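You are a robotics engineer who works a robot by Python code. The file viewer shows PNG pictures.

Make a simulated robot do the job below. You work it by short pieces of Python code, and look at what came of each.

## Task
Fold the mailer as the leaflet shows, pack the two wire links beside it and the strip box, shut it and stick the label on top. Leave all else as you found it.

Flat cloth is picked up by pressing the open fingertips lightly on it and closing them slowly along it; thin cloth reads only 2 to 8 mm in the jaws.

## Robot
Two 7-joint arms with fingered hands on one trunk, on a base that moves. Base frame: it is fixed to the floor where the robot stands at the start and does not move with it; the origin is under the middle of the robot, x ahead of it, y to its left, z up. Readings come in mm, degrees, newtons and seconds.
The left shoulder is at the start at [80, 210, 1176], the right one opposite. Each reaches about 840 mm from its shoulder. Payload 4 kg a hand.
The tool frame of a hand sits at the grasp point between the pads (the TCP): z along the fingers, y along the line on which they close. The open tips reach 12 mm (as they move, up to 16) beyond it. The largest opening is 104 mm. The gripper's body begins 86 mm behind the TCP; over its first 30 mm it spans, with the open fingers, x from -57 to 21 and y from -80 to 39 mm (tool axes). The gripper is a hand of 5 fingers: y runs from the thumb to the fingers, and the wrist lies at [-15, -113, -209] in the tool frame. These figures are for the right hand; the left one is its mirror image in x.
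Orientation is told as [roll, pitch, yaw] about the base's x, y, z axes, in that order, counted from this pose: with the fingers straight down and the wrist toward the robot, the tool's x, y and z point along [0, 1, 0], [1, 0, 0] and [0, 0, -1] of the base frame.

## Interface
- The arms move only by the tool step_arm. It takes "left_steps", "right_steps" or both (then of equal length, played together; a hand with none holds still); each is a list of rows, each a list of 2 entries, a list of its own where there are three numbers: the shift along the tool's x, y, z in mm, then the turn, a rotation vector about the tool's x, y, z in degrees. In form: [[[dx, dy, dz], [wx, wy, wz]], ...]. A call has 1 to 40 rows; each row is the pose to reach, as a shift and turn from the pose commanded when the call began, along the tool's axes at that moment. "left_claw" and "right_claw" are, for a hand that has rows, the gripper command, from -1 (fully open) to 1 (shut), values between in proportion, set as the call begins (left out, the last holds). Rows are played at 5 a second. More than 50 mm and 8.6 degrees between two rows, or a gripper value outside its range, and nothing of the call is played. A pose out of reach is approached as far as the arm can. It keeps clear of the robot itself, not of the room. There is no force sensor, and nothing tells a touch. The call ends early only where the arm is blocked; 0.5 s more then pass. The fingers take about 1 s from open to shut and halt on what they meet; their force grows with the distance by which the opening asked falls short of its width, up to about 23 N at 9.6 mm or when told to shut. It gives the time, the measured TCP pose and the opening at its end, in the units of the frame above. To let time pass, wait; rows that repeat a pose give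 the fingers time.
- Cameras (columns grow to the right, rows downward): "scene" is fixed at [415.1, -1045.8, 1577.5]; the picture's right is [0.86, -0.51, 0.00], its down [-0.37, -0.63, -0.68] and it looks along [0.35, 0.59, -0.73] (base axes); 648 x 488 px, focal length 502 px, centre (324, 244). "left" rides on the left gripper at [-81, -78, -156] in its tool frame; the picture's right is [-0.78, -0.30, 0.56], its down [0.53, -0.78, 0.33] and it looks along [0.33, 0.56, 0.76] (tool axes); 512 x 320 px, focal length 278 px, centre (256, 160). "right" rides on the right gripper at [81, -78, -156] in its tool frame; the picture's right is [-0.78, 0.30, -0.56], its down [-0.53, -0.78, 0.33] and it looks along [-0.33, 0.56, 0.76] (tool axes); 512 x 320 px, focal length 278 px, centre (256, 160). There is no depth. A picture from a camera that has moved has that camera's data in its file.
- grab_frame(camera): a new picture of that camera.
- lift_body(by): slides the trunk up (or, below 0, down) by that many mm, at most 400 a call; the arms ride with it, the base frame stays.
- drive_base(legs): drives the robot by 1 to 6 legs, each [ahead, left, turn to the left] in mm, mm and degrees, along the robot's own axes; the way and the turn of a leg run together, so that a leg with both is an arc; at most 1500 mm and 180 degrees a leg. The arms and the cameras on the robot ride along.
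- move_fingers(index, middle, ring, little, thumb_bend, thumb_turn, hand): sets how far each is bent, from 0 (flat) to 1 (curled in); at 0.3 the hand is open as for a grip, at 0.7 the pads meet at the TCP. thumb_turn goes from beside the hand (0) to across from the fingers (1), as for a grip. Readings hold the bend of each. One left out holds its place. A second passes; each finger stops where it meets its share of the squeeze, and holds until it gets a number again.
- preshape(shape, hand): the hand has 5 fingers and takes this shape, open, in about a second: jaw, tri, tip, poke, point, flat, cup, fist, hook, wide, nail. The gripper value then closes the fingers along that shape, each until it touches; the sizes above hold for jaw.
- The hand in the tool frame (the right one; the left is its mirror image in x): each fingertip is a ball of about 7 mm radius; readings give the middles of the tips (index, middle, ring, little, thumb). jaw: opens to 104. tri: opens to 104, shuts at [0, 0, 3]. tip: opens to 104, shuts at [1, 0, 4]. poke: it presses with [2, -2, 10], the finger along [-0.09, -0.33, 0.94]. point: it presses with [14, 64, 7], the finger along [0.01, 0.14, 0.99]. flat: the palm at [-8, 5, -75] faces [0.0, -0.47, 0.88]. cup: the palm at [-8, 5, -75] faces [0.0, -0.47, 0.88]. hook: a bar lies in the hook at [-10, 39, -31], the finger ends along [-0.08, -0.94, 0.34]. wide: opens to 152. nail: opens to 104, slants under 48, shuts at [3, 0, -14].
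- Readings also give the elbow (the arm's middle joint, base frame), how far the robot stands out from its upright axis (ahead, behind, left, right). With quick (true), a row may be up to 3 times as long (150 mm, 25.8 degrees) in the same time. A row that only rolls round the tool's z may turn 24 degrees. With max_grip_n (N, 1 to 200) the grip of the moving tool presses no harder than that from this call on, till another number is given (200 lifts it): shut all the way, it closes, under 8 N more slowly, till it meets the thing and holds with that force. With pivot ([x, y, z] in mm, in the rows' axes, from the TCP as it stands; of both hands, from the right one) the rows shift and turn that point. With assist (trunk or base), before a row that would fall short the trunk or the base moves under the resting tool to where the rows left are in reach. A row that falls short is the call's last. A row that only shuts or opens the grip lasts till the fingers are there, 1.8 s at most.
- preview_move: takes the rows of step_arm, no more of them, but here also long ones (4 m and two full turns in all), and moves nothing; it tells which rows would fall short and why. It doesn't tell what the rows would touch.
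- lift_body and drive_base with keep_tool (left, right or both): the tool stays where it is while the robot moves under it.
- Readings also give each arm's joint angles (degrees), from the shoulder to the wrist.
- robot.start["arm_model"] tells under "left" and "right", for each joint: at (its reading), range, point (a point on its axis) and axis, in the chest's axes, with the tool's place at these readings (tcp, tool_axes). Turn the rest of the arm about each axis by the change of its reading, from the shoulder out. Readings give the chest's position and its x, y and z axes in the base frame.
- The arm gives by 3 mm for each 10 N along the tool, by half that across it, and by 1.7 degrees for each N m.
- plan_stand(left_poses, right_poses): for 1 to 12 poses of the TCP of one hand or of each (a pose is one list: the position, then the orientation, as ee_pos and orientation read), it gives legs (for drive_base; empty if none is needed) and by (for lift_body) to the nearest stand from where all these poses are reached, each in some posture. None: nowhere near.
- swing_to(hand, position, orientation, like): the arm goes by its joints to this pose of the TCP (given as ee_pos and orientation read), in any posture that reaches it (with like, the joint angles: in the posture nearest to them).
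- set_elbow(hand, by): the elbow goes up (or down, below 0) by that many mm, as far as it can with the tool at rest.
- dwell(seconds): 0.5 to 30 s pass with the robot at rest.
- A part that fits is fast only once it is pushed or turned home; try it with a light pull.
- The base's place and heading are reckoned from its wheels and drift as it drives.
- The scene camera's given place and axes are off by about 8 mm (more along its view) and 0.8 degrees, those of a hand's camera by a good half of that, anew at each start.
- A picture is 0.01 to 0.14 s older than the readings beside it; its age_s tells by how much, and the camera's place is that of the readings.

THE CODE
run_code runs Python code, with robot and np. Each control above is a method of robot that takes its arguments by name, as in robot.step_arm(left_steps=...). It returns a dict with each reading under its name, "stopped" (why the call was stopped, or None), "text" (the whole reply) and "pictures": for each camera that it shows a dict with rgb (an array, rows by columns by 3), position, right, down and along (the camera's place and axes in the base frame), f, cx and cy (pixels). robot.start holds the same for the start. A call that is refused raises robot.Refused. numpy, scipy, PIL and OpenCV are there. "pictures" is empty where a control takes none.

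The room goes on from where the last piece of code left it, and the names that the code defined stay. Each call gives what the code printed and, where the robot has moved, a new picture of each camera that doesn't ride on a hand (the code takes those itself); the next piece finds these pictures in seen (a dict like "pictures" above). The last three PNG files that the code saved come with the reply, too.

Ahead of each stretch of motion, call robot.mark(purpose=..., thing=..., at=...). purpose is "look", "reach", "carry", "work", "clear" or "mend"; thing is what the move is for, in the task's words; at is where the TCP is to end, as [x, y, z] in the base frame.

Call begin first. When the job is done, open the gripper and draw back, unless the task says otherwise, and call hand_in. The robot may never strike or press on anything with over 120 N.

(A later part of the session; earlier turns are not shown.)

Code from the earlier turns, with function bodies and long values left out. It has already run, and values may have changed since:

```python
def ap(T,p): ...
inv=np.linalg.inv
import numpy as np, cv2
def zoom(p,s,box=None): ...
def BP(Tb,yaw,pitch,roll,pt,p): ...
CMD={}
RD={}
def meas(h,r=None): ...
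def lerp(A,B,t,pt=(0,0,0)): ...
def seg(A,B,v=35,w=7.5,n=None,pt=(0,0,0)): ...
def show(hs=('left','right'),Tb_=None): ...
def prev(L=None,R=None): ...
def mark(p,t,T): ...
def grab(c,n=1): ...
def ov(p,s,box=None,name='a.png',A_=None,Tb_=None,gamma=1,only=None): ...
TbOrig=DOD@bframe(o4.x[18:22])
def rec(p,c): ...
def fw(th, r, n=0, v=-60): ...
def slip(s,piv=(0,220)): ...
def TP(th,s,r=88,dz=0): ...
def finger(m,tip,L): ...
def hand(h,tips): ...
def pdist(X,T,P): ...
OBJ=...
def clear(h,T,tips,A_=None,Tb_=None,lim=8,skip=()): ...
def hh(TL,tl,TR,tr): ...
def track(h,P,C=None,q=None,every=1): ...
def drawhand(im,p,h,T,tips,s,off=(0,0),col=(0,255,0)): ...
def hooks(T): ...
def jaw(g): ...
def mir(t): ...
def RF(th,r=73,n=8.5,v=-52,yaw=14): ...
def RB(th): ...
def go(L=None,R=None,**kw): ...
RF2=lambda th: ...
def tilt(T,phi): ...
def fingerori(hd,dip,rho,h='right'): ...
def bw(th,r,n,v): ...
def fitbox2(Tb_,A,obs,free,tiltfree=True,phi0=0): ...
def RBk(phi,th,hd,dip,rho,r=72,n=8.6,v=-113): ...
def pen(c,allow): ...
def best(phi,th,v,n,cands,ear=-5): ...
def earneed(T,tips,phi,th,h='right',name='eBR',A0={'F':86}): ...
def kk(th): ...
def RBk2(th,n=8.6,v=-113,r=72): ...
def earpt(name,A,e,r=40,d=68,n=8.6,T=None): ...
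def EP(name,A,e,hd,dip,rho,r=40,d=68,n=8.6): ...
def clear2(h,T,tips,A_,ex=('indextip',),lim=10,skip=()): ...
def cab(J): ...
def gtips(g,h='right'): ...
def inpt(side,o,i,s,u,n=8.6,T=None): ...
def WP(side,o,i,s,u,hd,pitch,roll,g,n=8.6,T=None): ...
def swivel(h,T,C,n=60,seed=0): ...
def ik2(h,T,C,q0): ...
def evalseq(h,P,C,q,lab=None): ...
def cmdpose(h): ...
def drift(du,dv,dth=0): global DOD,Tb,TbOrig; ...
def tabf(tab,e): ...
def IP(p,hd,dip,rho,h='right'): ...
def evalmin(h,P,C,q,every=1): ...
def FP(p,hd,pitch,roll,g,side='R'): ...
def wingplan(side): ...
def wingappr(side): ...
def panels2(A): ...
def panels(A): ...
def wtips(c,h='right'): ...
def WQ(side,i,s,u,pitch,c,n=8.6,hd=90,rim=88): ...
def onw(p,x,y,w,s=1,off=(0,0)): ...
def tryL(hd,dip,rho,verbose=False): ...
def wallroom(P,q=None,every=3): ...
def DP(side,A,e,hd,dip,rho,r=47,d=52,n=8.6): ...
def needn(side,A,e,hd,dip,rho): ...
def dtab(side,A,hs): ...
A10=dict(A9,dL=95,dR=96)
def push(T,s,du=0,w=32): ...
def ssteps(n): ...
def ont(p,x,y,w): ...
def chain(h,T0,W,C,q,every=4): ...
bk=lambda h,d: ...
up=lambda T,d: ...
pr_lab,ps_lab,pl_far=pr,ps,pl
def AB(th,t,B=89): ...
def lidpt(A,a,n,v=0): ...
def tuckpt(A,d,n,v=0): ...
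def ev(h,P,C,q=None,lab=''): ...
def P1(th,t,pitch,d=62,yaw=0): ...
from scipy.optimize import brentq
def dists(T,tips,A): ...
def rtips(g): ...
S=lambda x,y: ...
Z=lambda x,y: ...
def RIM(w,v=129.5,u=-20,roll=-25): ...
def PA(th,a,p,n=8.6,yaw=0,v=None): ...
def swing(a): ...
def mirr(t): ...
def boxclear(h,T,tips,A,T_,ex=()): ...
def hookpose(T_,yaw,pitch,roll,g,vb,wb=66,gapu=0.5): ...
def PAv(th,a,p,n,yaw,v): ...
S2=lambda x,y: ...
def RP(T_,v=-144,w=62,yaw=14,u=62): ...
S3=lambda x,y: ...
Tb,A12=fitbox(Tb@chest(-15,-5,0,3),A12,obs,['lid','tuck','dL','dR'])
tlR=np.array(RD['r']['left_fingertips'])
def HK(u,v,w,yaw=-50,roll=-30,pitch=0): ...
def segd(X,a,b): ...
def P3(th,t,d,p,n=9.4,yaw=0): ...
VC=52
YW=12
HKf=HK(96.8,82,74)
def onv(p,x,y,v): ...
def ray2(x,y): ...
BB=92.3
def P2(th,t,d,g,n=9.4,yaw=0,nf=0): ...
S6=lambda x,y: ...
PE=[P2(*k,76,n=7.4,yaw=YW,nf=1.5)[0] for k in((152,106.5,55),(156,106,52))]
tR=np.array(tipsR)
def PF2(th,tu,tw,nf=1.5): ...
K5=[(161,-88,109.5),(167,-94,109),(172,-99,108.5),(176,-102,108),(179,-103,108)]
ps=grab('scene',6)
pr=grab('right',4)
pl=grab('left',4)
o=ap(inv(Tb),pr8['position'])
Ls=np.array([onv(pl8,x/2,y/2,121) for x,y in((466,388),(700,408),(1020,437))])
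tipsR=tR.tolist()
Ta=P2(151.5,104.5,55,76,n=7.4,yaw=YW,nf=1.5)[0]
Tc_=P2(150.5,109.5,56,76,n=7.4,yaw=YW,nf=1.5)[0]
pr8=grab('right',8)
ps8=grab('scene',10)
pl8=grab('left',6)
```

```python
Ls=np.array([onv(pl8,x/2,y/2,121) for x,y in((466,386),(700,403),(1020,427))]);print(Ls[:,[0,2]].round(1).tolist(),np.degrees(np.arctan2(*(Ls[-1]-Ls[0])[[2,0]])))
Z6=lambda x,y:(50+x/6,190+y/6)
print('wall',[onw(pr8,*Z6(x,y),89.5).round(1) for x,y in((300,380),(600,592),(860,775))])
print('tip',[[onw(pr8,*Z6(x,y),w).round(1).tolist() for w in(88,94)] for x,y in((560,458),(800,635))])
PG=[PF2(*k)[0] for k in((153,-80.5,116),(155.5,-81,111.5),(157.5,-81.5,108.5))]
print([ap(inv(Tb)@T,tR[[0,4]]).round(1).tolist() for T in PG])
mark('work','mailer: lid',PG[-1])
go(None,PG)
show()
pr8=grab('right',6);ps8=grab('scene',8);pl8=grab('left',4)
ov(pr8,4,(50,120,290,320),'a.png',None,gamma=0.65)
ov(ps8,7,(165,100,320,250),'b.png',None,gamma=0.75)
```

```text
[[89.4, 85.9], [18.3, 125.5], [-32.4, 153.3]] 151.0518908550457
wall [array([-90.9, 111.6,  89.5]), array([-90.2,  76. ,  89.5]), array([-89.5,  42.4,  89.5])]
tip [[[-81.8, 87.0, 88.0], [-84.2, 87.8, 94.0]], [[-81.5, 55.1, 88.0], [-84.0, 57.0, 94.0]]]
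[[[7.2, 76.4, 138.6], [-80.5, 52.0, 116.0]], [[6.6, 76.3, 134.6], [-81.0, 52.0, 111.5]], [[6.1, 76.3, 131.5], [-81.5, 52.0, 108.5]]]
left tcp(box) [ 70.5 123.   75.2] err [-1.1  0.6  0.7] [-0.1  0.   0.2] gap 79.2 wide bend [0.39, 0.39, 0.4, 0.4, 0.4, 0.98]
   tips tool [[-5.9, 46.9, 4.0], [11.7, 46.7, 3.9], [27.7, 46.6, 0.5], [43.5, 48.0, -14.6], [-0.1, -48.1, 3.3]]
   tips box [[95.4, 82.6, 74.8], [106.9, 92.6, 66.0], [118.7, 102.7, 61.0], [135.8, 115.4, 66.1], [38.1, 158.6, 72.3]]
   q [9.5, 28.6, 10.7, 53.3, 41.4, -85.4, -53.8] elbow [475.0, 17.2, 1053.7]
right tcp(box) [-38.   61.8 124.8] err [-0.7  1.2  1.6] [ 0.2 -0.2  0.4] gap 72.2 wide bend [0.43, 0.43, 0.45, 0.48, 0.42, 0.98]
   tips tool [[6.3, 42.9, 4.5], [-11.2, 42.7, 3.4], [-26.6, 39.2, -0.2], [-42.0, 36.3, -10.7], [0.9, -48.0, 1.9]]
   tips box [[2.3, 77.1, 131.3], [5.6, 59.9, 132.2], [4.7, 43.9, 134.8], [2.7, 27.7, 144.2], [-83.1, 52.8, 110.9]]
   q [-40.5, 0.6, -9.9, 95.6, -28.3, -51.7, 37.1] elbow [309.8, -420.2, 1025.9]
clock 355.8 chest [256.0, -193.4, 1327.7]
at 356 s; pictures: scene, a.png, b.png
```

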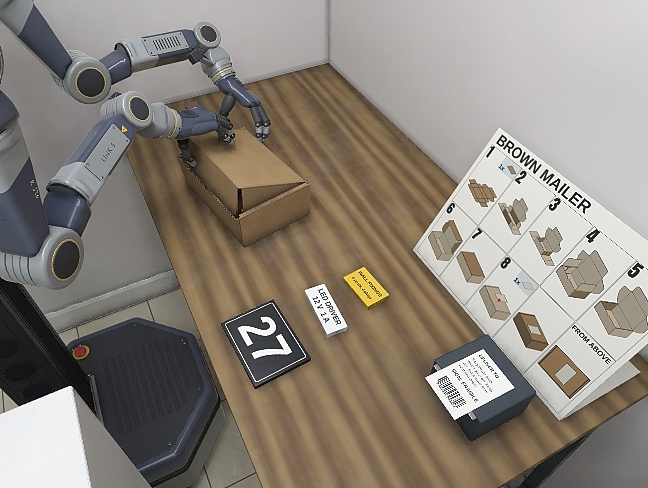

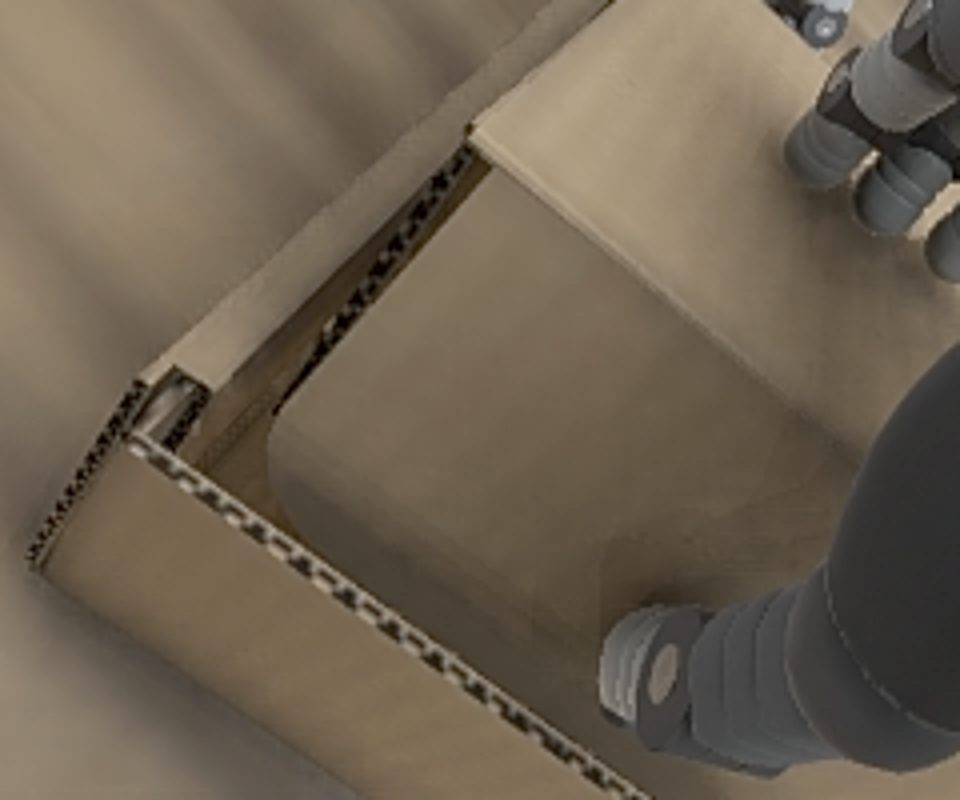

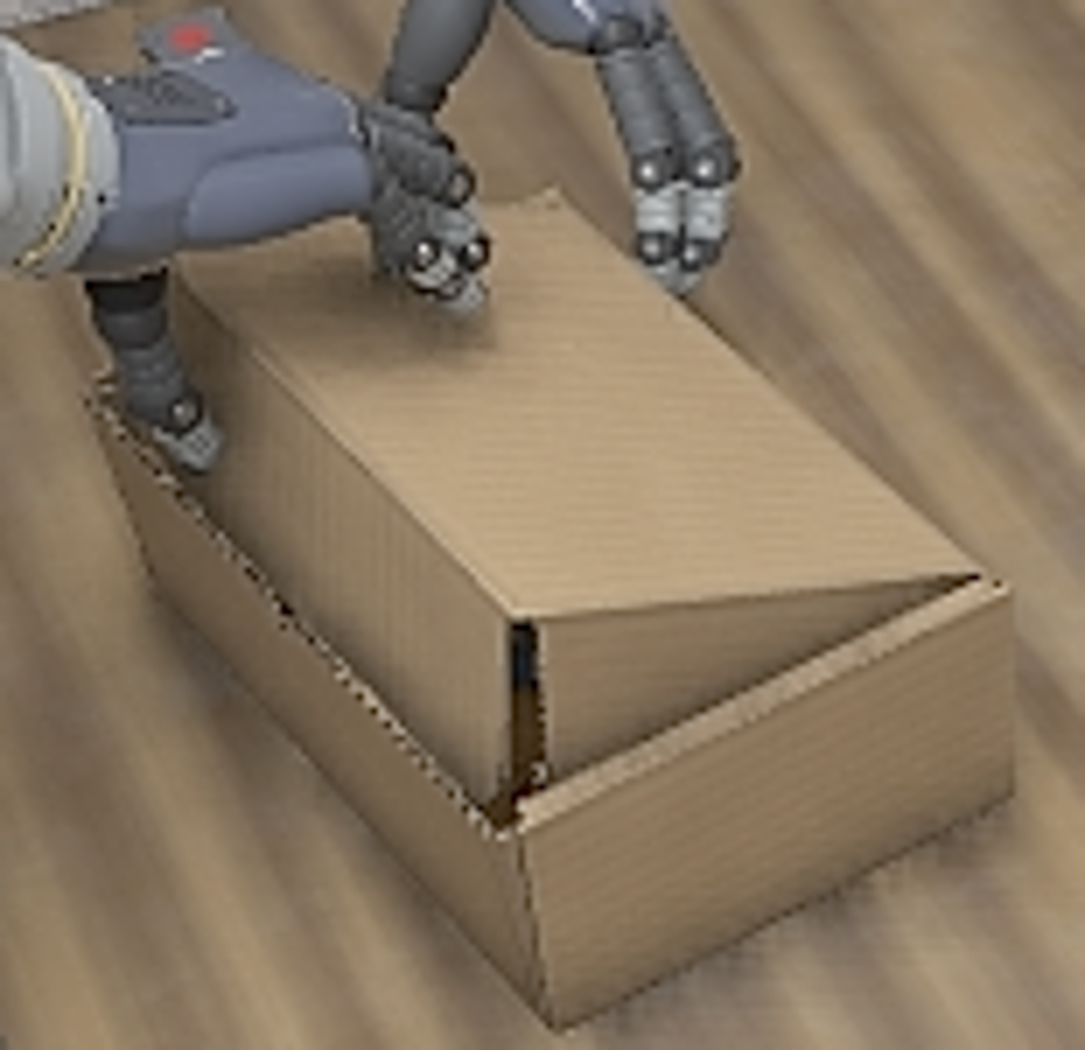

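```python
tR=np.array(RD['r']['right_fingertips'])
PG=[PF2(*k)[0] for k in((160.5,-86.5,108.5),(164,-91.5,108.5),(167.5,-95.5,108.5))]
go(None,PG)
e=np.linalg.norm(meas('right')[:3,3]-CMD['right'][:3,3]);print(e)
if e<5:
    PG=[PF2(*k)[0] for k in((171,-98.5,108.5),(174.5,-101,108),(177.5,-102,108))]
    go(None,PG)
show()
pr8=grab('right',6);ps8=grab('scene',8);pl8=grab('left',4)
ov(pr8,2,None,'a.png',None,gamma=0.75)
ov(ps8,7,(165,100,320,250),'b.png',None,gamma=0.75);ov(pl8,2,None,'c.png')
```

```text
0.6156009512109939
left tcp(box) [ 71.  122.9  76. ] err [-0.6  0.6  1.5] [-0.1 -0.1 -0.3] gap 79.0 wide bend [0.4, 0.39, 0.4, 0.4, 0.4, 0.98]
   tips tool [[-6.8, 46.3, 3.9], [11.7, 46.7, 3.9], [27.7, 46.6, 0.5], [43.5, 48.0, -14.6], [-0.1, -48.1, 3.3]]
   tips box [[94.6, 82.3, 76.1], [107.1, 92.2, 66.9], [119.0, 102.3, 61.8], [136.3, 114.8, 67.0], [38.9, 158.8, 73.1]]
   q [9.5, 28.5, 10.6, 53.4, 41.4, -85.6, -53.9] elbow [475.0, 17.2, 1053.7]
right tcp(box) [-54.6  61.2 108.5] err [0.2 0.1 0. ] [-0.1 -0.1  0.4] gap 80.0 wide bend [0.4, 0.4, 0.41, 0.42, 0.39, 0.99]
   tips tool [[6.9, 44.9, 5.1], [-10.7, 45.7, 4.0], [-27.3, 45.2, 0.0], [-41.3, 44.9, -12.5], [-0.8, -46.6, 3.0]]
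   tips box [[-12.4, 77.6, 102.1], [-7.8, 60.6, 103.2], [-4.6, 44.3, 107.3], [-1.6, 30.7, 119.8], [-100.0, 50.4, 106.8]]
   q [-39.5, 8.4, -9.2, 92.2, -15.0, -68.8, 28.3] elbow [343.3, -397.8, 1028.3]
clock 358.1 chest [258.1, -193.6, 1326.8]
at 358 s; pictures: scene, a.png, b.png, c.png
```

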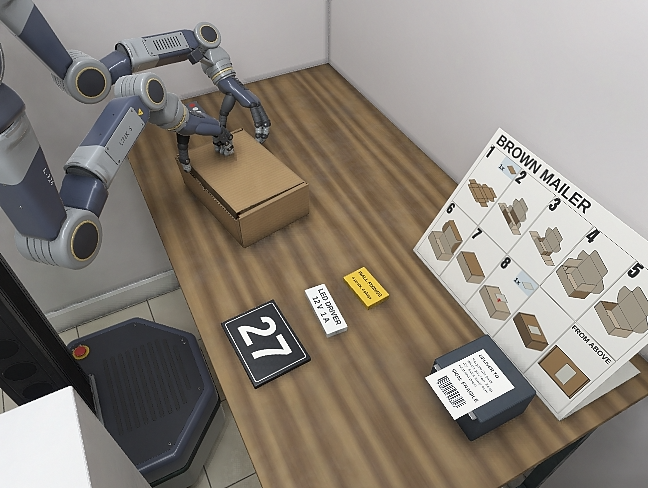

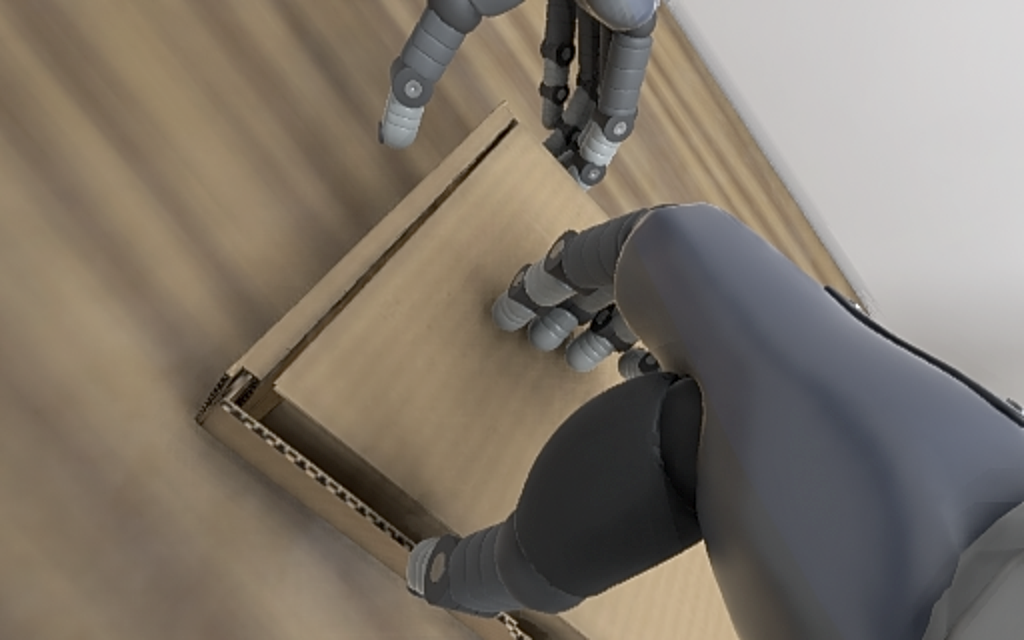

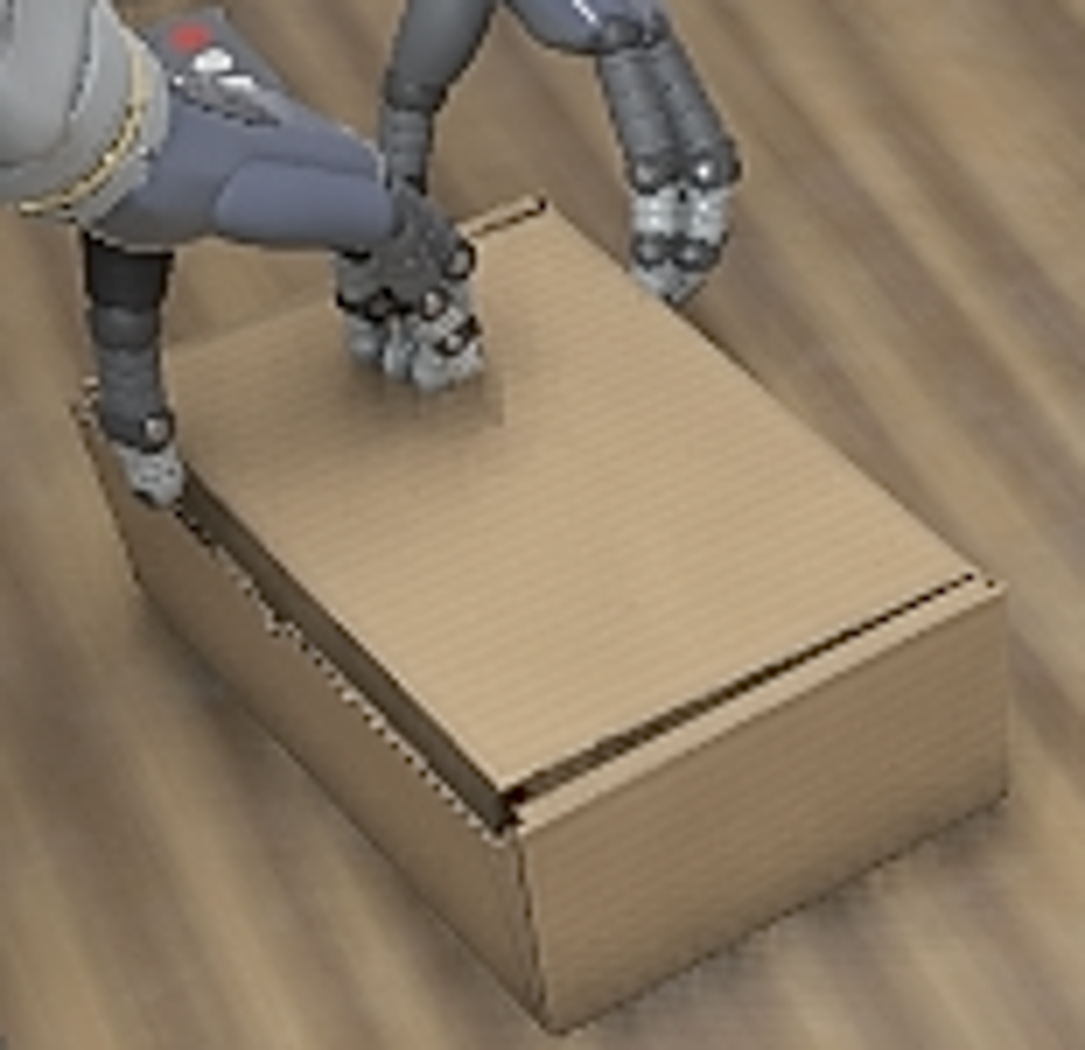

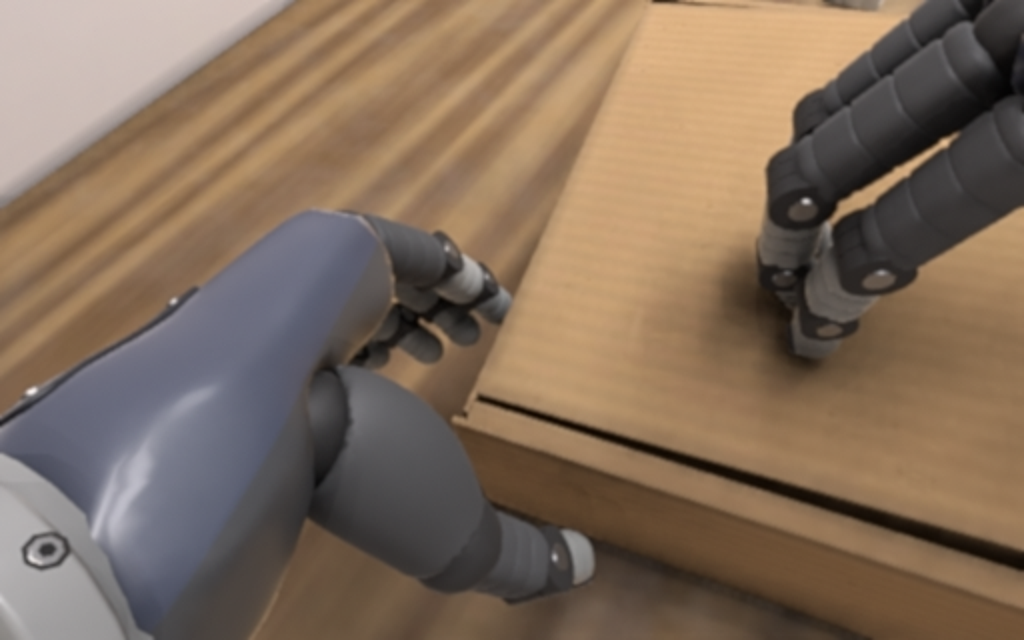

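```python
def lidline(p,pts,v=121):
    Ls=np.array([onv(p,x/2,y/2,v) for x,y in pts]);print(Ls[:,[0,2]].round(1).tolist(),np.degrees(np.arctan2(*(Ls[-1]-Ls[0])[[2,0]])).round(1))
lidline(pl8,((478,395),(760,473),(1020,543)))
lidline(pl8,((454,419),(760,521),(1020,608)),133)
Tp=up(CMD['right'],-6.5)
go(None,[up(CMD['right'],-3.5),Tp])
show(['right'])
pr8=grab('right',6);ps8=grab('scene',8);pl8=grab('left',4)
ov(pr8,2,None,'a.png',None,gamma=0.75)
ov(ps8,7,(165,100,320,250),'b.png',None,gamma=0.75);ov(pl8,2,None,'c.png')
```

```text
[[84.3, 82.9], [-4.4, 96.0], [-60.1, 105.5]] 171.1
[[87.1, 86.3], [-7.0, 93.3], [-64.1, 97.2]] 175.9
right tcp(box) [-54.4  61.6 101.8] err [ 0.4  0.5 -0.2] [-0.1 -0.1  0.5] gap 78.8 wide bend [0.4, 0.42, 0.41, 0.42, 0.39, 0.99]
   tips tool [[6.9, 44.9, 5.1], [-11.4, 43.7, 4.3], [-27.3, 45.2, 0.0], [-41.3, 44.9, -12.5], [-0.8, -46.6, 3.0]]
   tips box [[-12.2, 78.0, 95.4], [-9.4, 59.9, 96.3], [-4.3, 44.8, 100.6], [-1.3, 31.1, 113.1], [-99.8, 50.7, 100.1]]
   q [-39.6, 8.1, -9.2, 91.2, -15.2, -67.6, 28.7] elbow [340.9, -397.2, 1027.7]
clock 358.9 chest [258.0, -193.6, 1326.8]
at 359 s; pictures: scene, a.png, b.png, c.png
```

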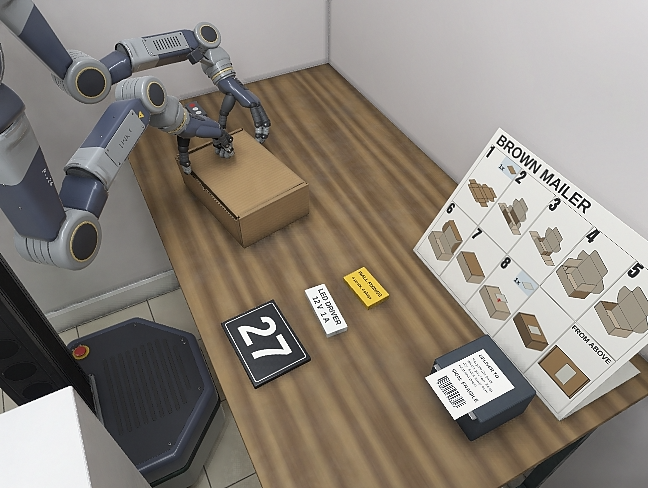

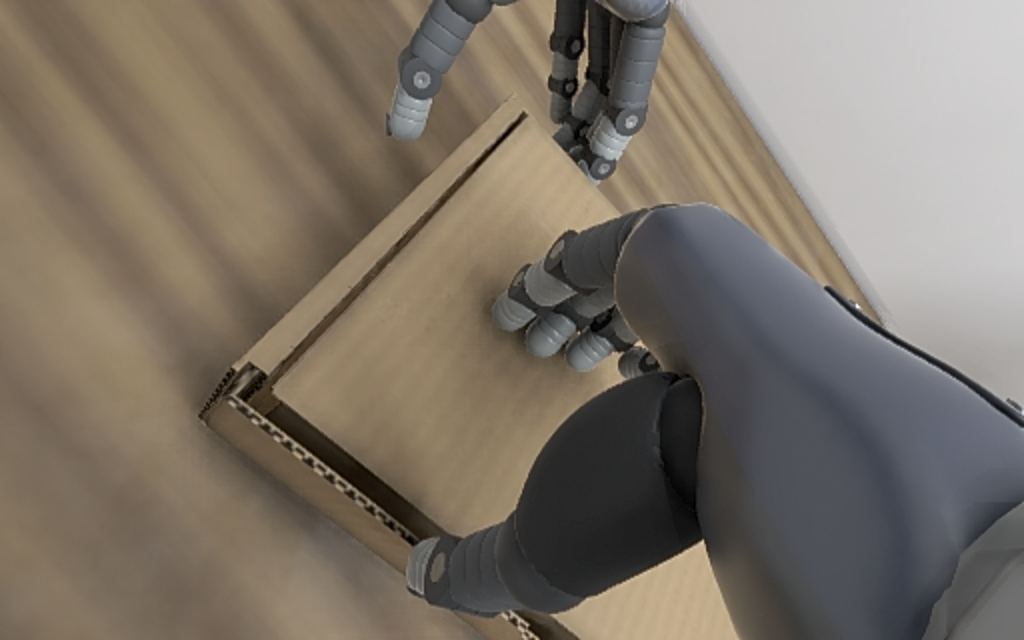

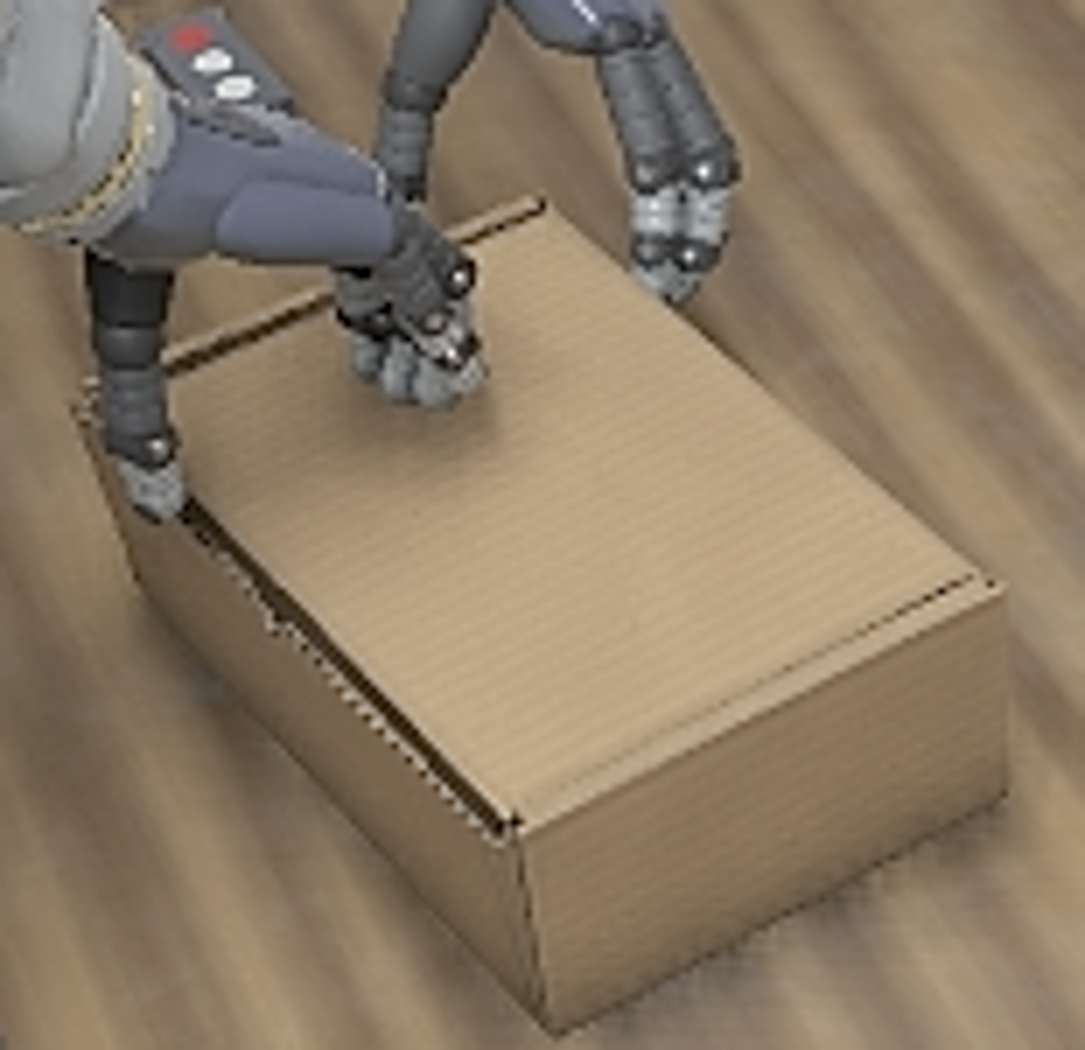

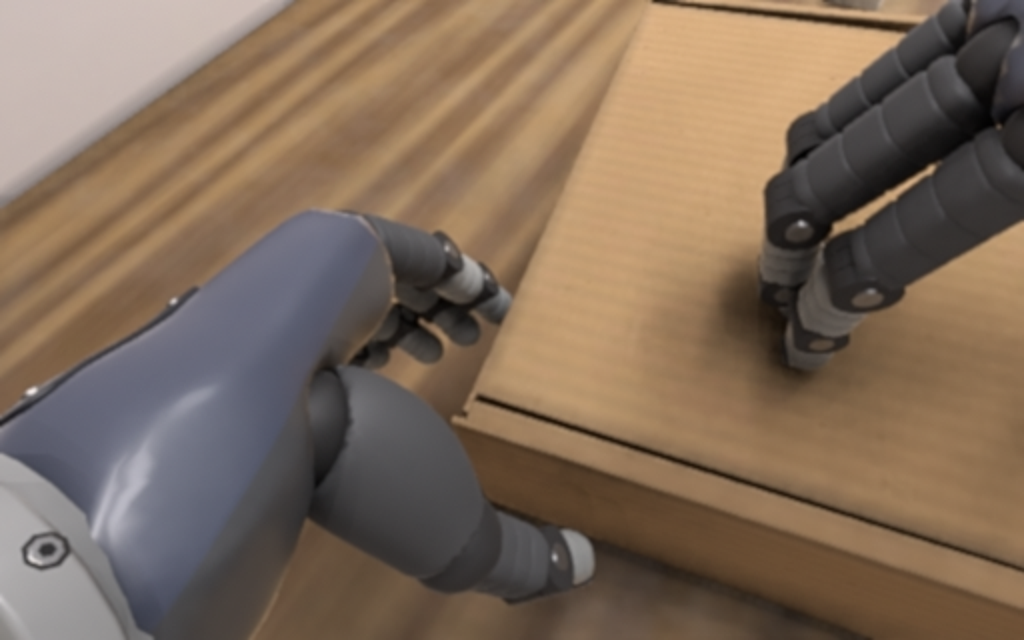

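```python
ps=grab('scene',4);pl=grab('left',3);pr=grab('right',3)
from PIL import Image
zoom(ps,2).save('s.png') if hasattr(zoom(ps,2),'save') else None
print(type(zoom(ps,2)))
Image.fromarray(pl['rgb'].astype(np.uint8)).resize((1024,640),Image.BICUBIC).save('l.png')
Image.fromarray(pr['rgb'].astype(np.uint8)).resize((1024,640),Image.BICUBIC).save('r.png')
show()
print(RD['r']['text'] if 'text' in RD['r'] else '')
```

```text
<class 'numpy.ndarray'>
left tcp(box) [ 70.9 122.9  76. ] err [-0.7  0.6  1.5] [-0.2  0.1 -0.2] gap 79.0 wide bend [0.4, 0.39, 0.4, 0.4, 0.4, 0.98]
   tips tool [[-6.8, 46.3, 3.9], [11.7, 46.7, 3.9], [27.7, 46.6, 0.5], [43.5, 48.0, -14.6], [-0.1, -48.1, 3.3]]
   tips box [[94.5, 82.4, 76.1], [107.1, 92.3, 66.8], [118.9, 102.3, 61.7], [136.2, 114.9, 66.8], [38.7, 158.7, 73.1]]
   q [9.5, 28.6, 10.6, 53.3, 41.4, -85.6, -53.9] elbow [475.0, 17.2, 1053.7]
right tcp(box) [-54.4  61.6 101.8] err [ 0.4  0.5 -0.2] [-0.1 -0.1  0.5] gap 78.8 wide bend [0.4, 0.42, 0.41, 0.42, 0.39, 0.99]
   tips tool [[6.9, 44.9, 5.1], [-11.4, 43.7, 4.3], [-27.3, 45.2, 0.0], [-41.3, 44.9, -12.5], [-0.8, -46.6, 3.0]]
   tips box [[-12.2, 78.0, 95.4], [-9.4, 59.9, 96.3], [-4.3, 44.8, 100.6], [-1.3, 31.1, 113.1], [-99.8, 50.7, 100.1]]
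   q [-39.6, 8.1, -9.2, 91.2, -15.2, -67.6, 28.7] elbow [340.9, -397.2, 1027.7]
clock 358.9 chest [258.0, -193.6, 1326.8]
clock: 358.9
left_ee_pos: [765.7, -66.4, 856.0]
left_orientation: [-30.2, -0.1, -44.1]
left_finger_gap: 79.0
left_shape: wide
left_bend: [0.4, 0.39, 0.4, 0.4, 0.4, 0.98]
left_fingertips: [[-6.8, 46.3, 3.9], [11.7, 46.7, 3.9], [27.7, 46.6, 0.5], [43.5, 48.0, -14.6], [-0.1, -48.1, 3.3]]
left_joint angles: [9.5, 28.6, 10.6, 53.3, 41.4, -85.6, -53.9]
left_elbow: [475.0, 17.2, 1053.7]
right_ee_pos: [647.6, -140.6, 881.8]
right_orientation: [-0.1, 1.6, 18.6]
right_finger_gap: 78.8
right_shape: wide
right_bend: [0.4, 0.42, 0.41, 0.42, 0.39, 0.99]
right_fingertips: [[6.9, 44.9, 5.1], [-11.4, 43.7, 4.3], [-27.3, 45.2, 0.0], [-41.3, 44.9, -12.5], [-0.8, -46.6, 3.0]]
right_joint angles: [-39.6, 8.1, -9.2, 91.2, -15.2, -67.6, 28.7]
right_elbow: [340.9, -397.2, 1027.7]
right joints allow a turn about the tool's z of: [150.0, -200.0]
trunk travel left (down, up): [-702.0, 138.0]
robot x, y, heading: [253.5, -194.9, -3.8]
stands out: [586.0, 270.0, 382.0, 300.0]
chest position: [258.0, -193.6, 1326.8]
chest axes: [[0.998, -0.0633, -0.0021], [0.0633, 0.998, -0.0006], [0.0021, 0.0005, 1.0]]
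at 359 s; pictures: l.png, r.png
```

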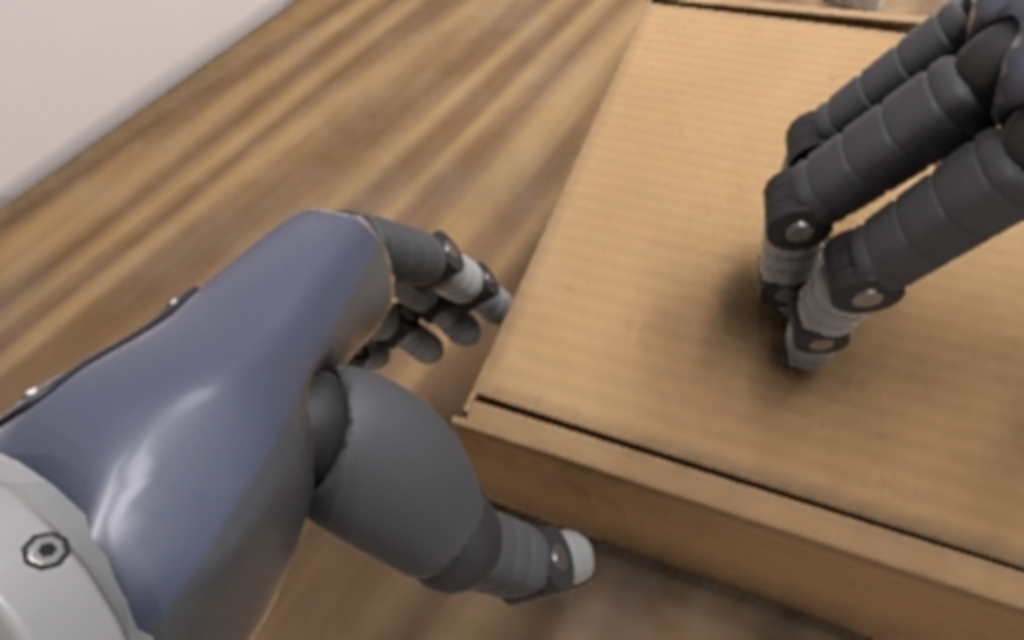

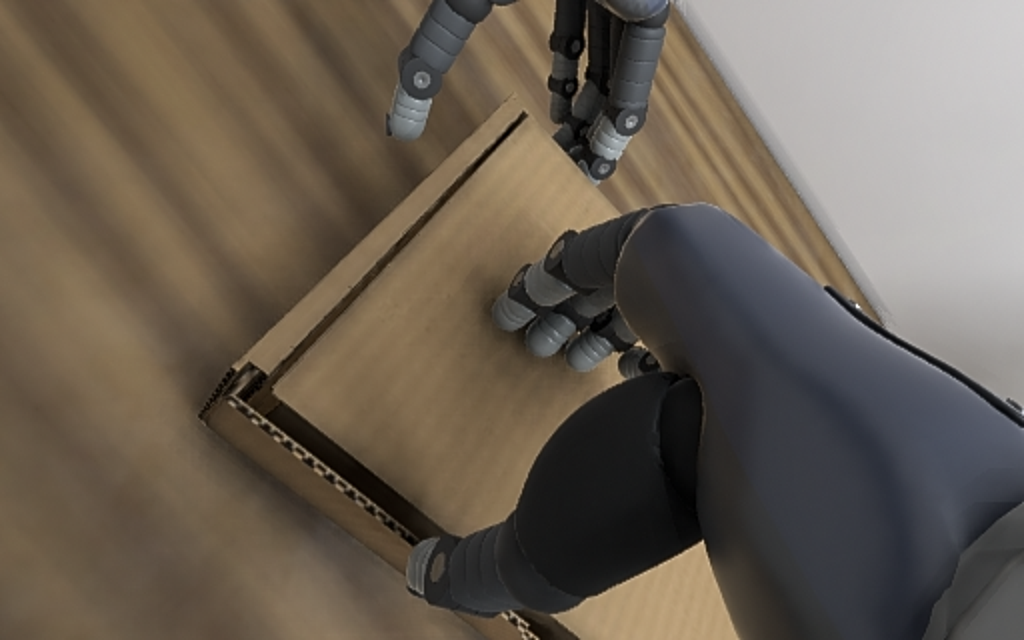

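```python
Image.fromarray(zoom(ps,2)).save('s.png')
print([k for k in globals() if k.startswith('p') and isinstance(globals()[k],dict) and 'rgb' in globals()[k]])
print(A10)
print(panels(AB(180,67)).keys())
```

```text
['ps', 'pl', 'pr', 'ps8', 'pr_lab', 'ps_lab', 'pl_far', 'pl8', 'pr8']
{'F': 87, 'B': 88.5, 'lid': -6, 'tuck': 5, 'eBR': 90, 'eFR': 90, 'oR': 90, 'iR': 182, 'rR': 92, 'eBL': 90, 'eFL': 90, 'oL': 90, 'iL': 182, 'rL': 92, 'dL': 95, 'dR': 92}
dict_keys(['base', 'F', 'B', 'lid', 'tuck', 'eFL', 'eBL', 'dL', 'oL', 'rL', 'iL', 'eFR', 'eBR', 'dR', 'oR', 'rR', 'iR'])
at 359 s; pictures: s.png
```

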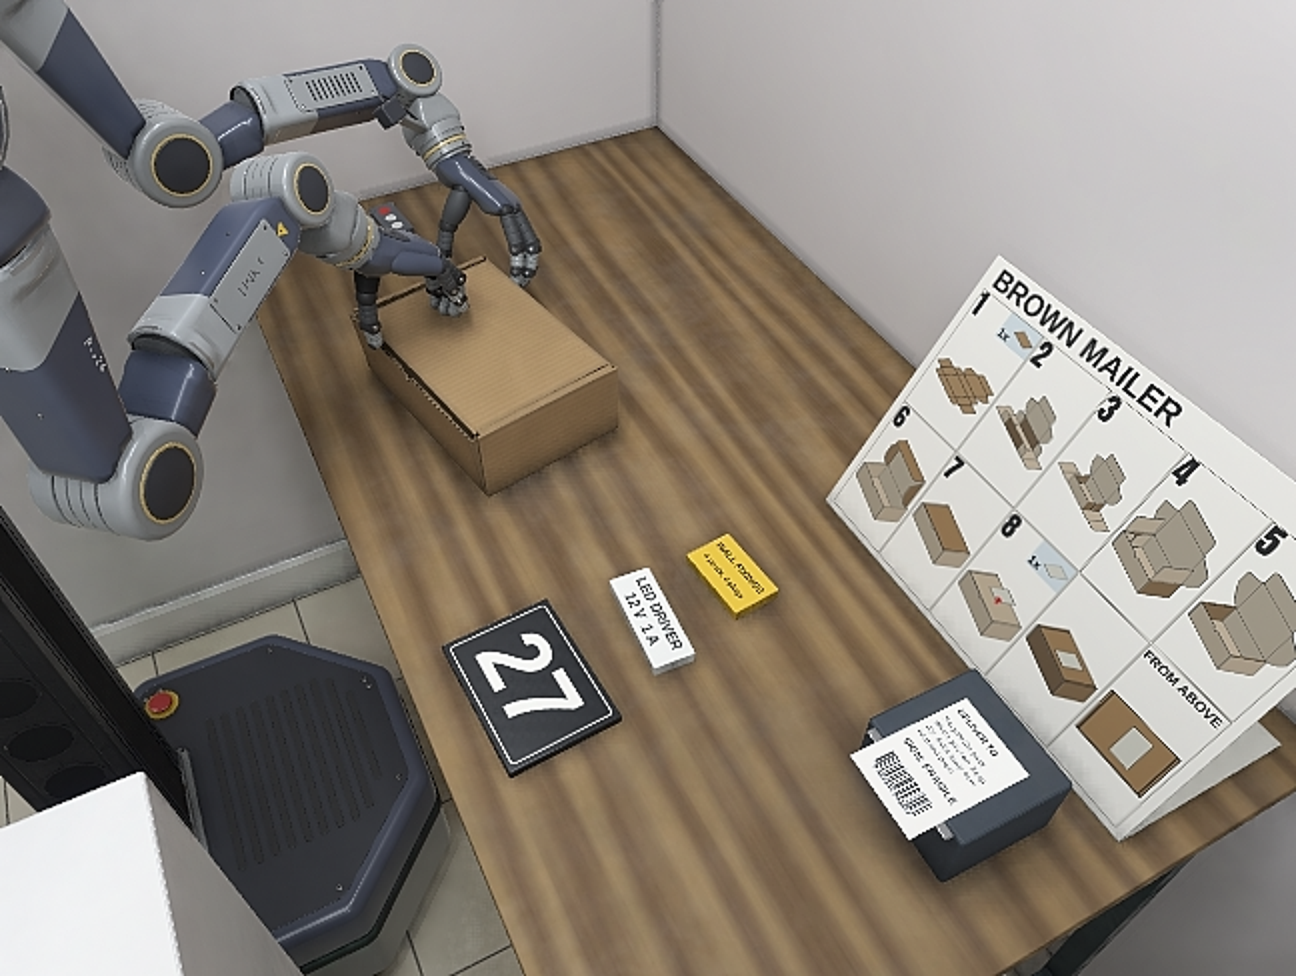

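```python
pl0=pl;ps0=ps
T0=CMD['right'];T1=up(T0,40)
mark('clear','mailer lid',T1)
r=go(None,[up(T0,4),up(T0,12),up(T0,26),T1])
show(('right',))
ps=grab('scene',4);pl=grab('left',3);pr=grab('right',3)
a=zoom(ps0,5,(160,110,330,260));b=zoom(ps,5,(160,110,330,260))
Image.fromarray(np.hstack([a,b])).save('s.png')
Image.fromarray(zoom(pl,2)).save('l.png');Image.fromarray(zoom(pr,2)).save('r.png')
```

```text
right tcp(box) [-54.6  61.8 141.3] err [ 0.3  0.7 -0.7] [-0.1 -0.   0.5] gap 79.5 wide bend [0.4, 0.41, 0.41, 0.42, 0.39, 0.99]
   tips tool [[6.9, 44.9, 5.1], [-11.1, 44.8, 3.8], [-27.3, 45.2, 0.0], [-41.3, 44.9, -12.5], [-0.8, -46.6, 3.0]]
   tips box [[-12.4, 78.3, 134.9], [-8.5, 60.7, 136.2], [-4.5, 45.0, 140.0], [-1.4, 31.4, 152.5], [-99.9, 50.9, 139.7]]
   q [-39.5, 10.5, -9.4, 96.5, -14.1, -75.1, 26.7] elbow [350.3, -390.9, 1027.3]
clock 360.2 chest [258.1, -193.5, 1326.8]
at 360 s; pictures: scene, s.png, l.png, r.png
```

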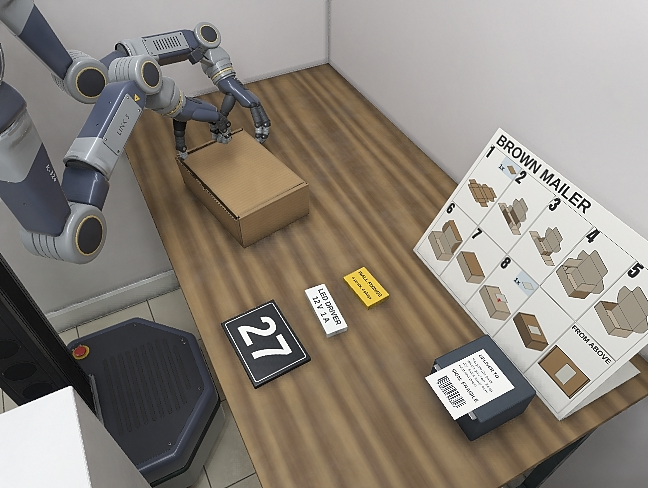

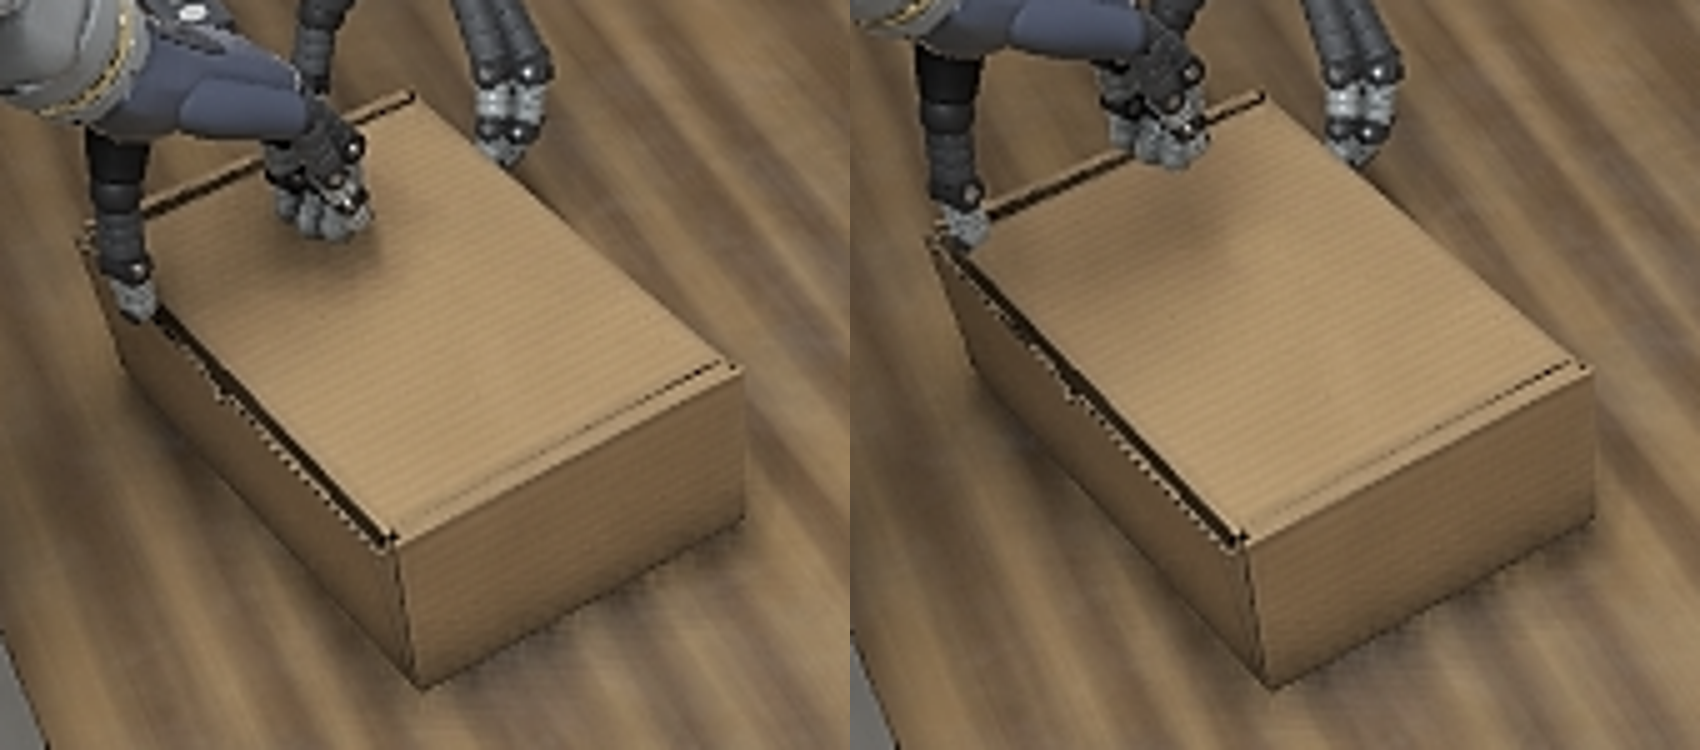

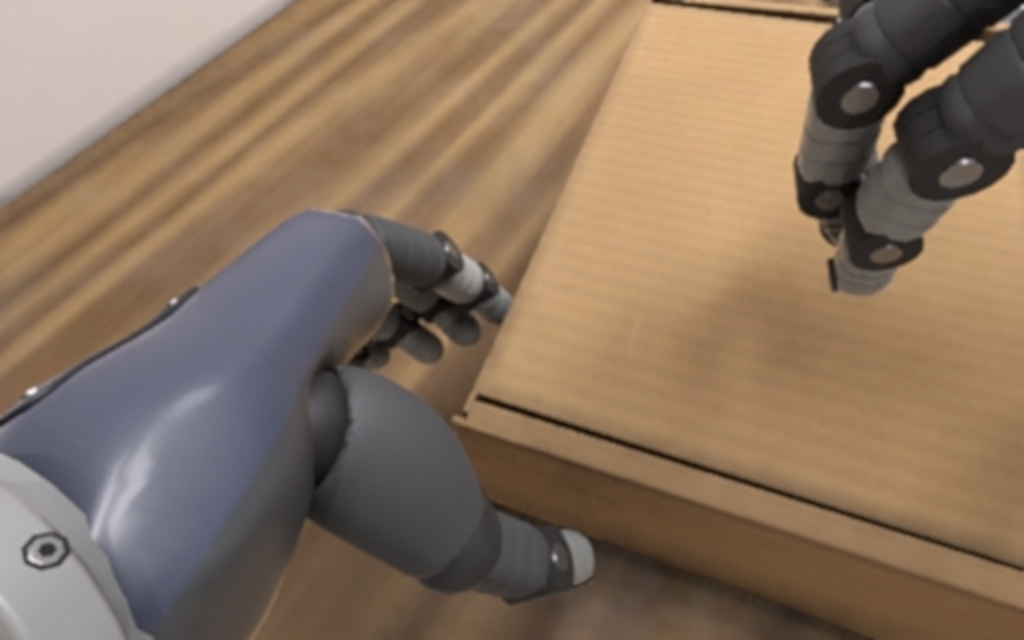

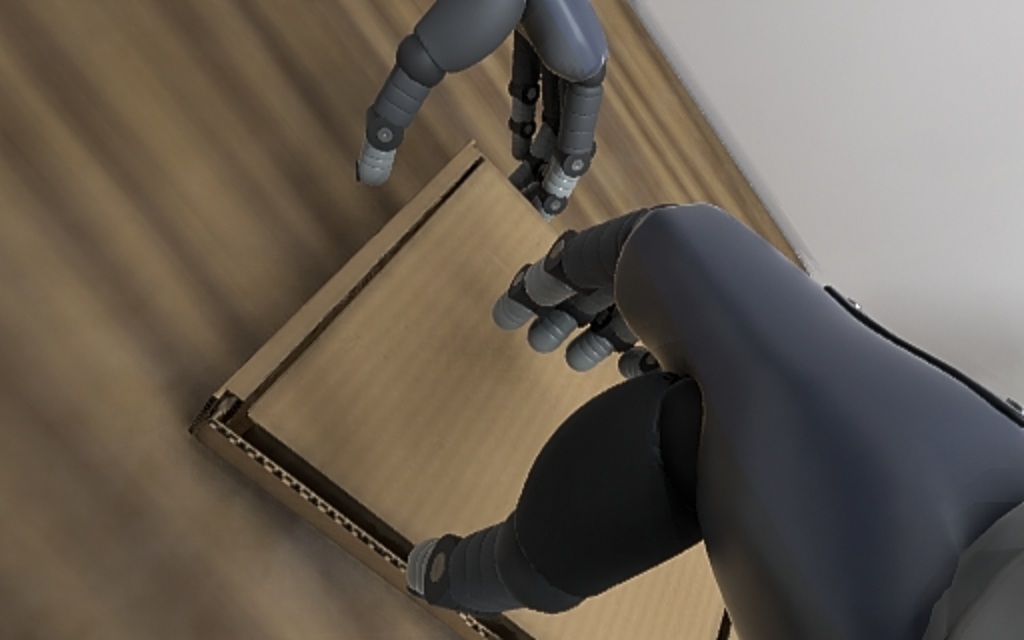

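```python
ps=grab('scene',12)
Image.fromarray(zoom(ps,9,(415,325,545,450))).save('s.png')
Image.fromarray(zoom(pr_lab,2)).save('r.png')
Image.fromarray(zoom(ps,9,(470,280,610,410))).save('l.png')
print(pr_lab['position'], ap(inv(TbOrig),pr_lab['position']))
print(OBJ)
```

```text
[ 691.25 -679.06  999.31] [  -1.17 -514.54  219.31]
{'plate': ((-125, -400), (56, 74), 12), 'driver': ((8, -392), (28, 56), 20), 'fix': ((108, -385), (30, 46), 20), 'remote': ((0, 385), (22, 48), 12), 'strip': ((250, 285), (50, 50), 18), 'printer': ((154, -668), (56, 62), 70), 'leaflet': ((360, -560), (112, 215), 330)}
at 360 s; pictures: s.png, r.png, l.png
```

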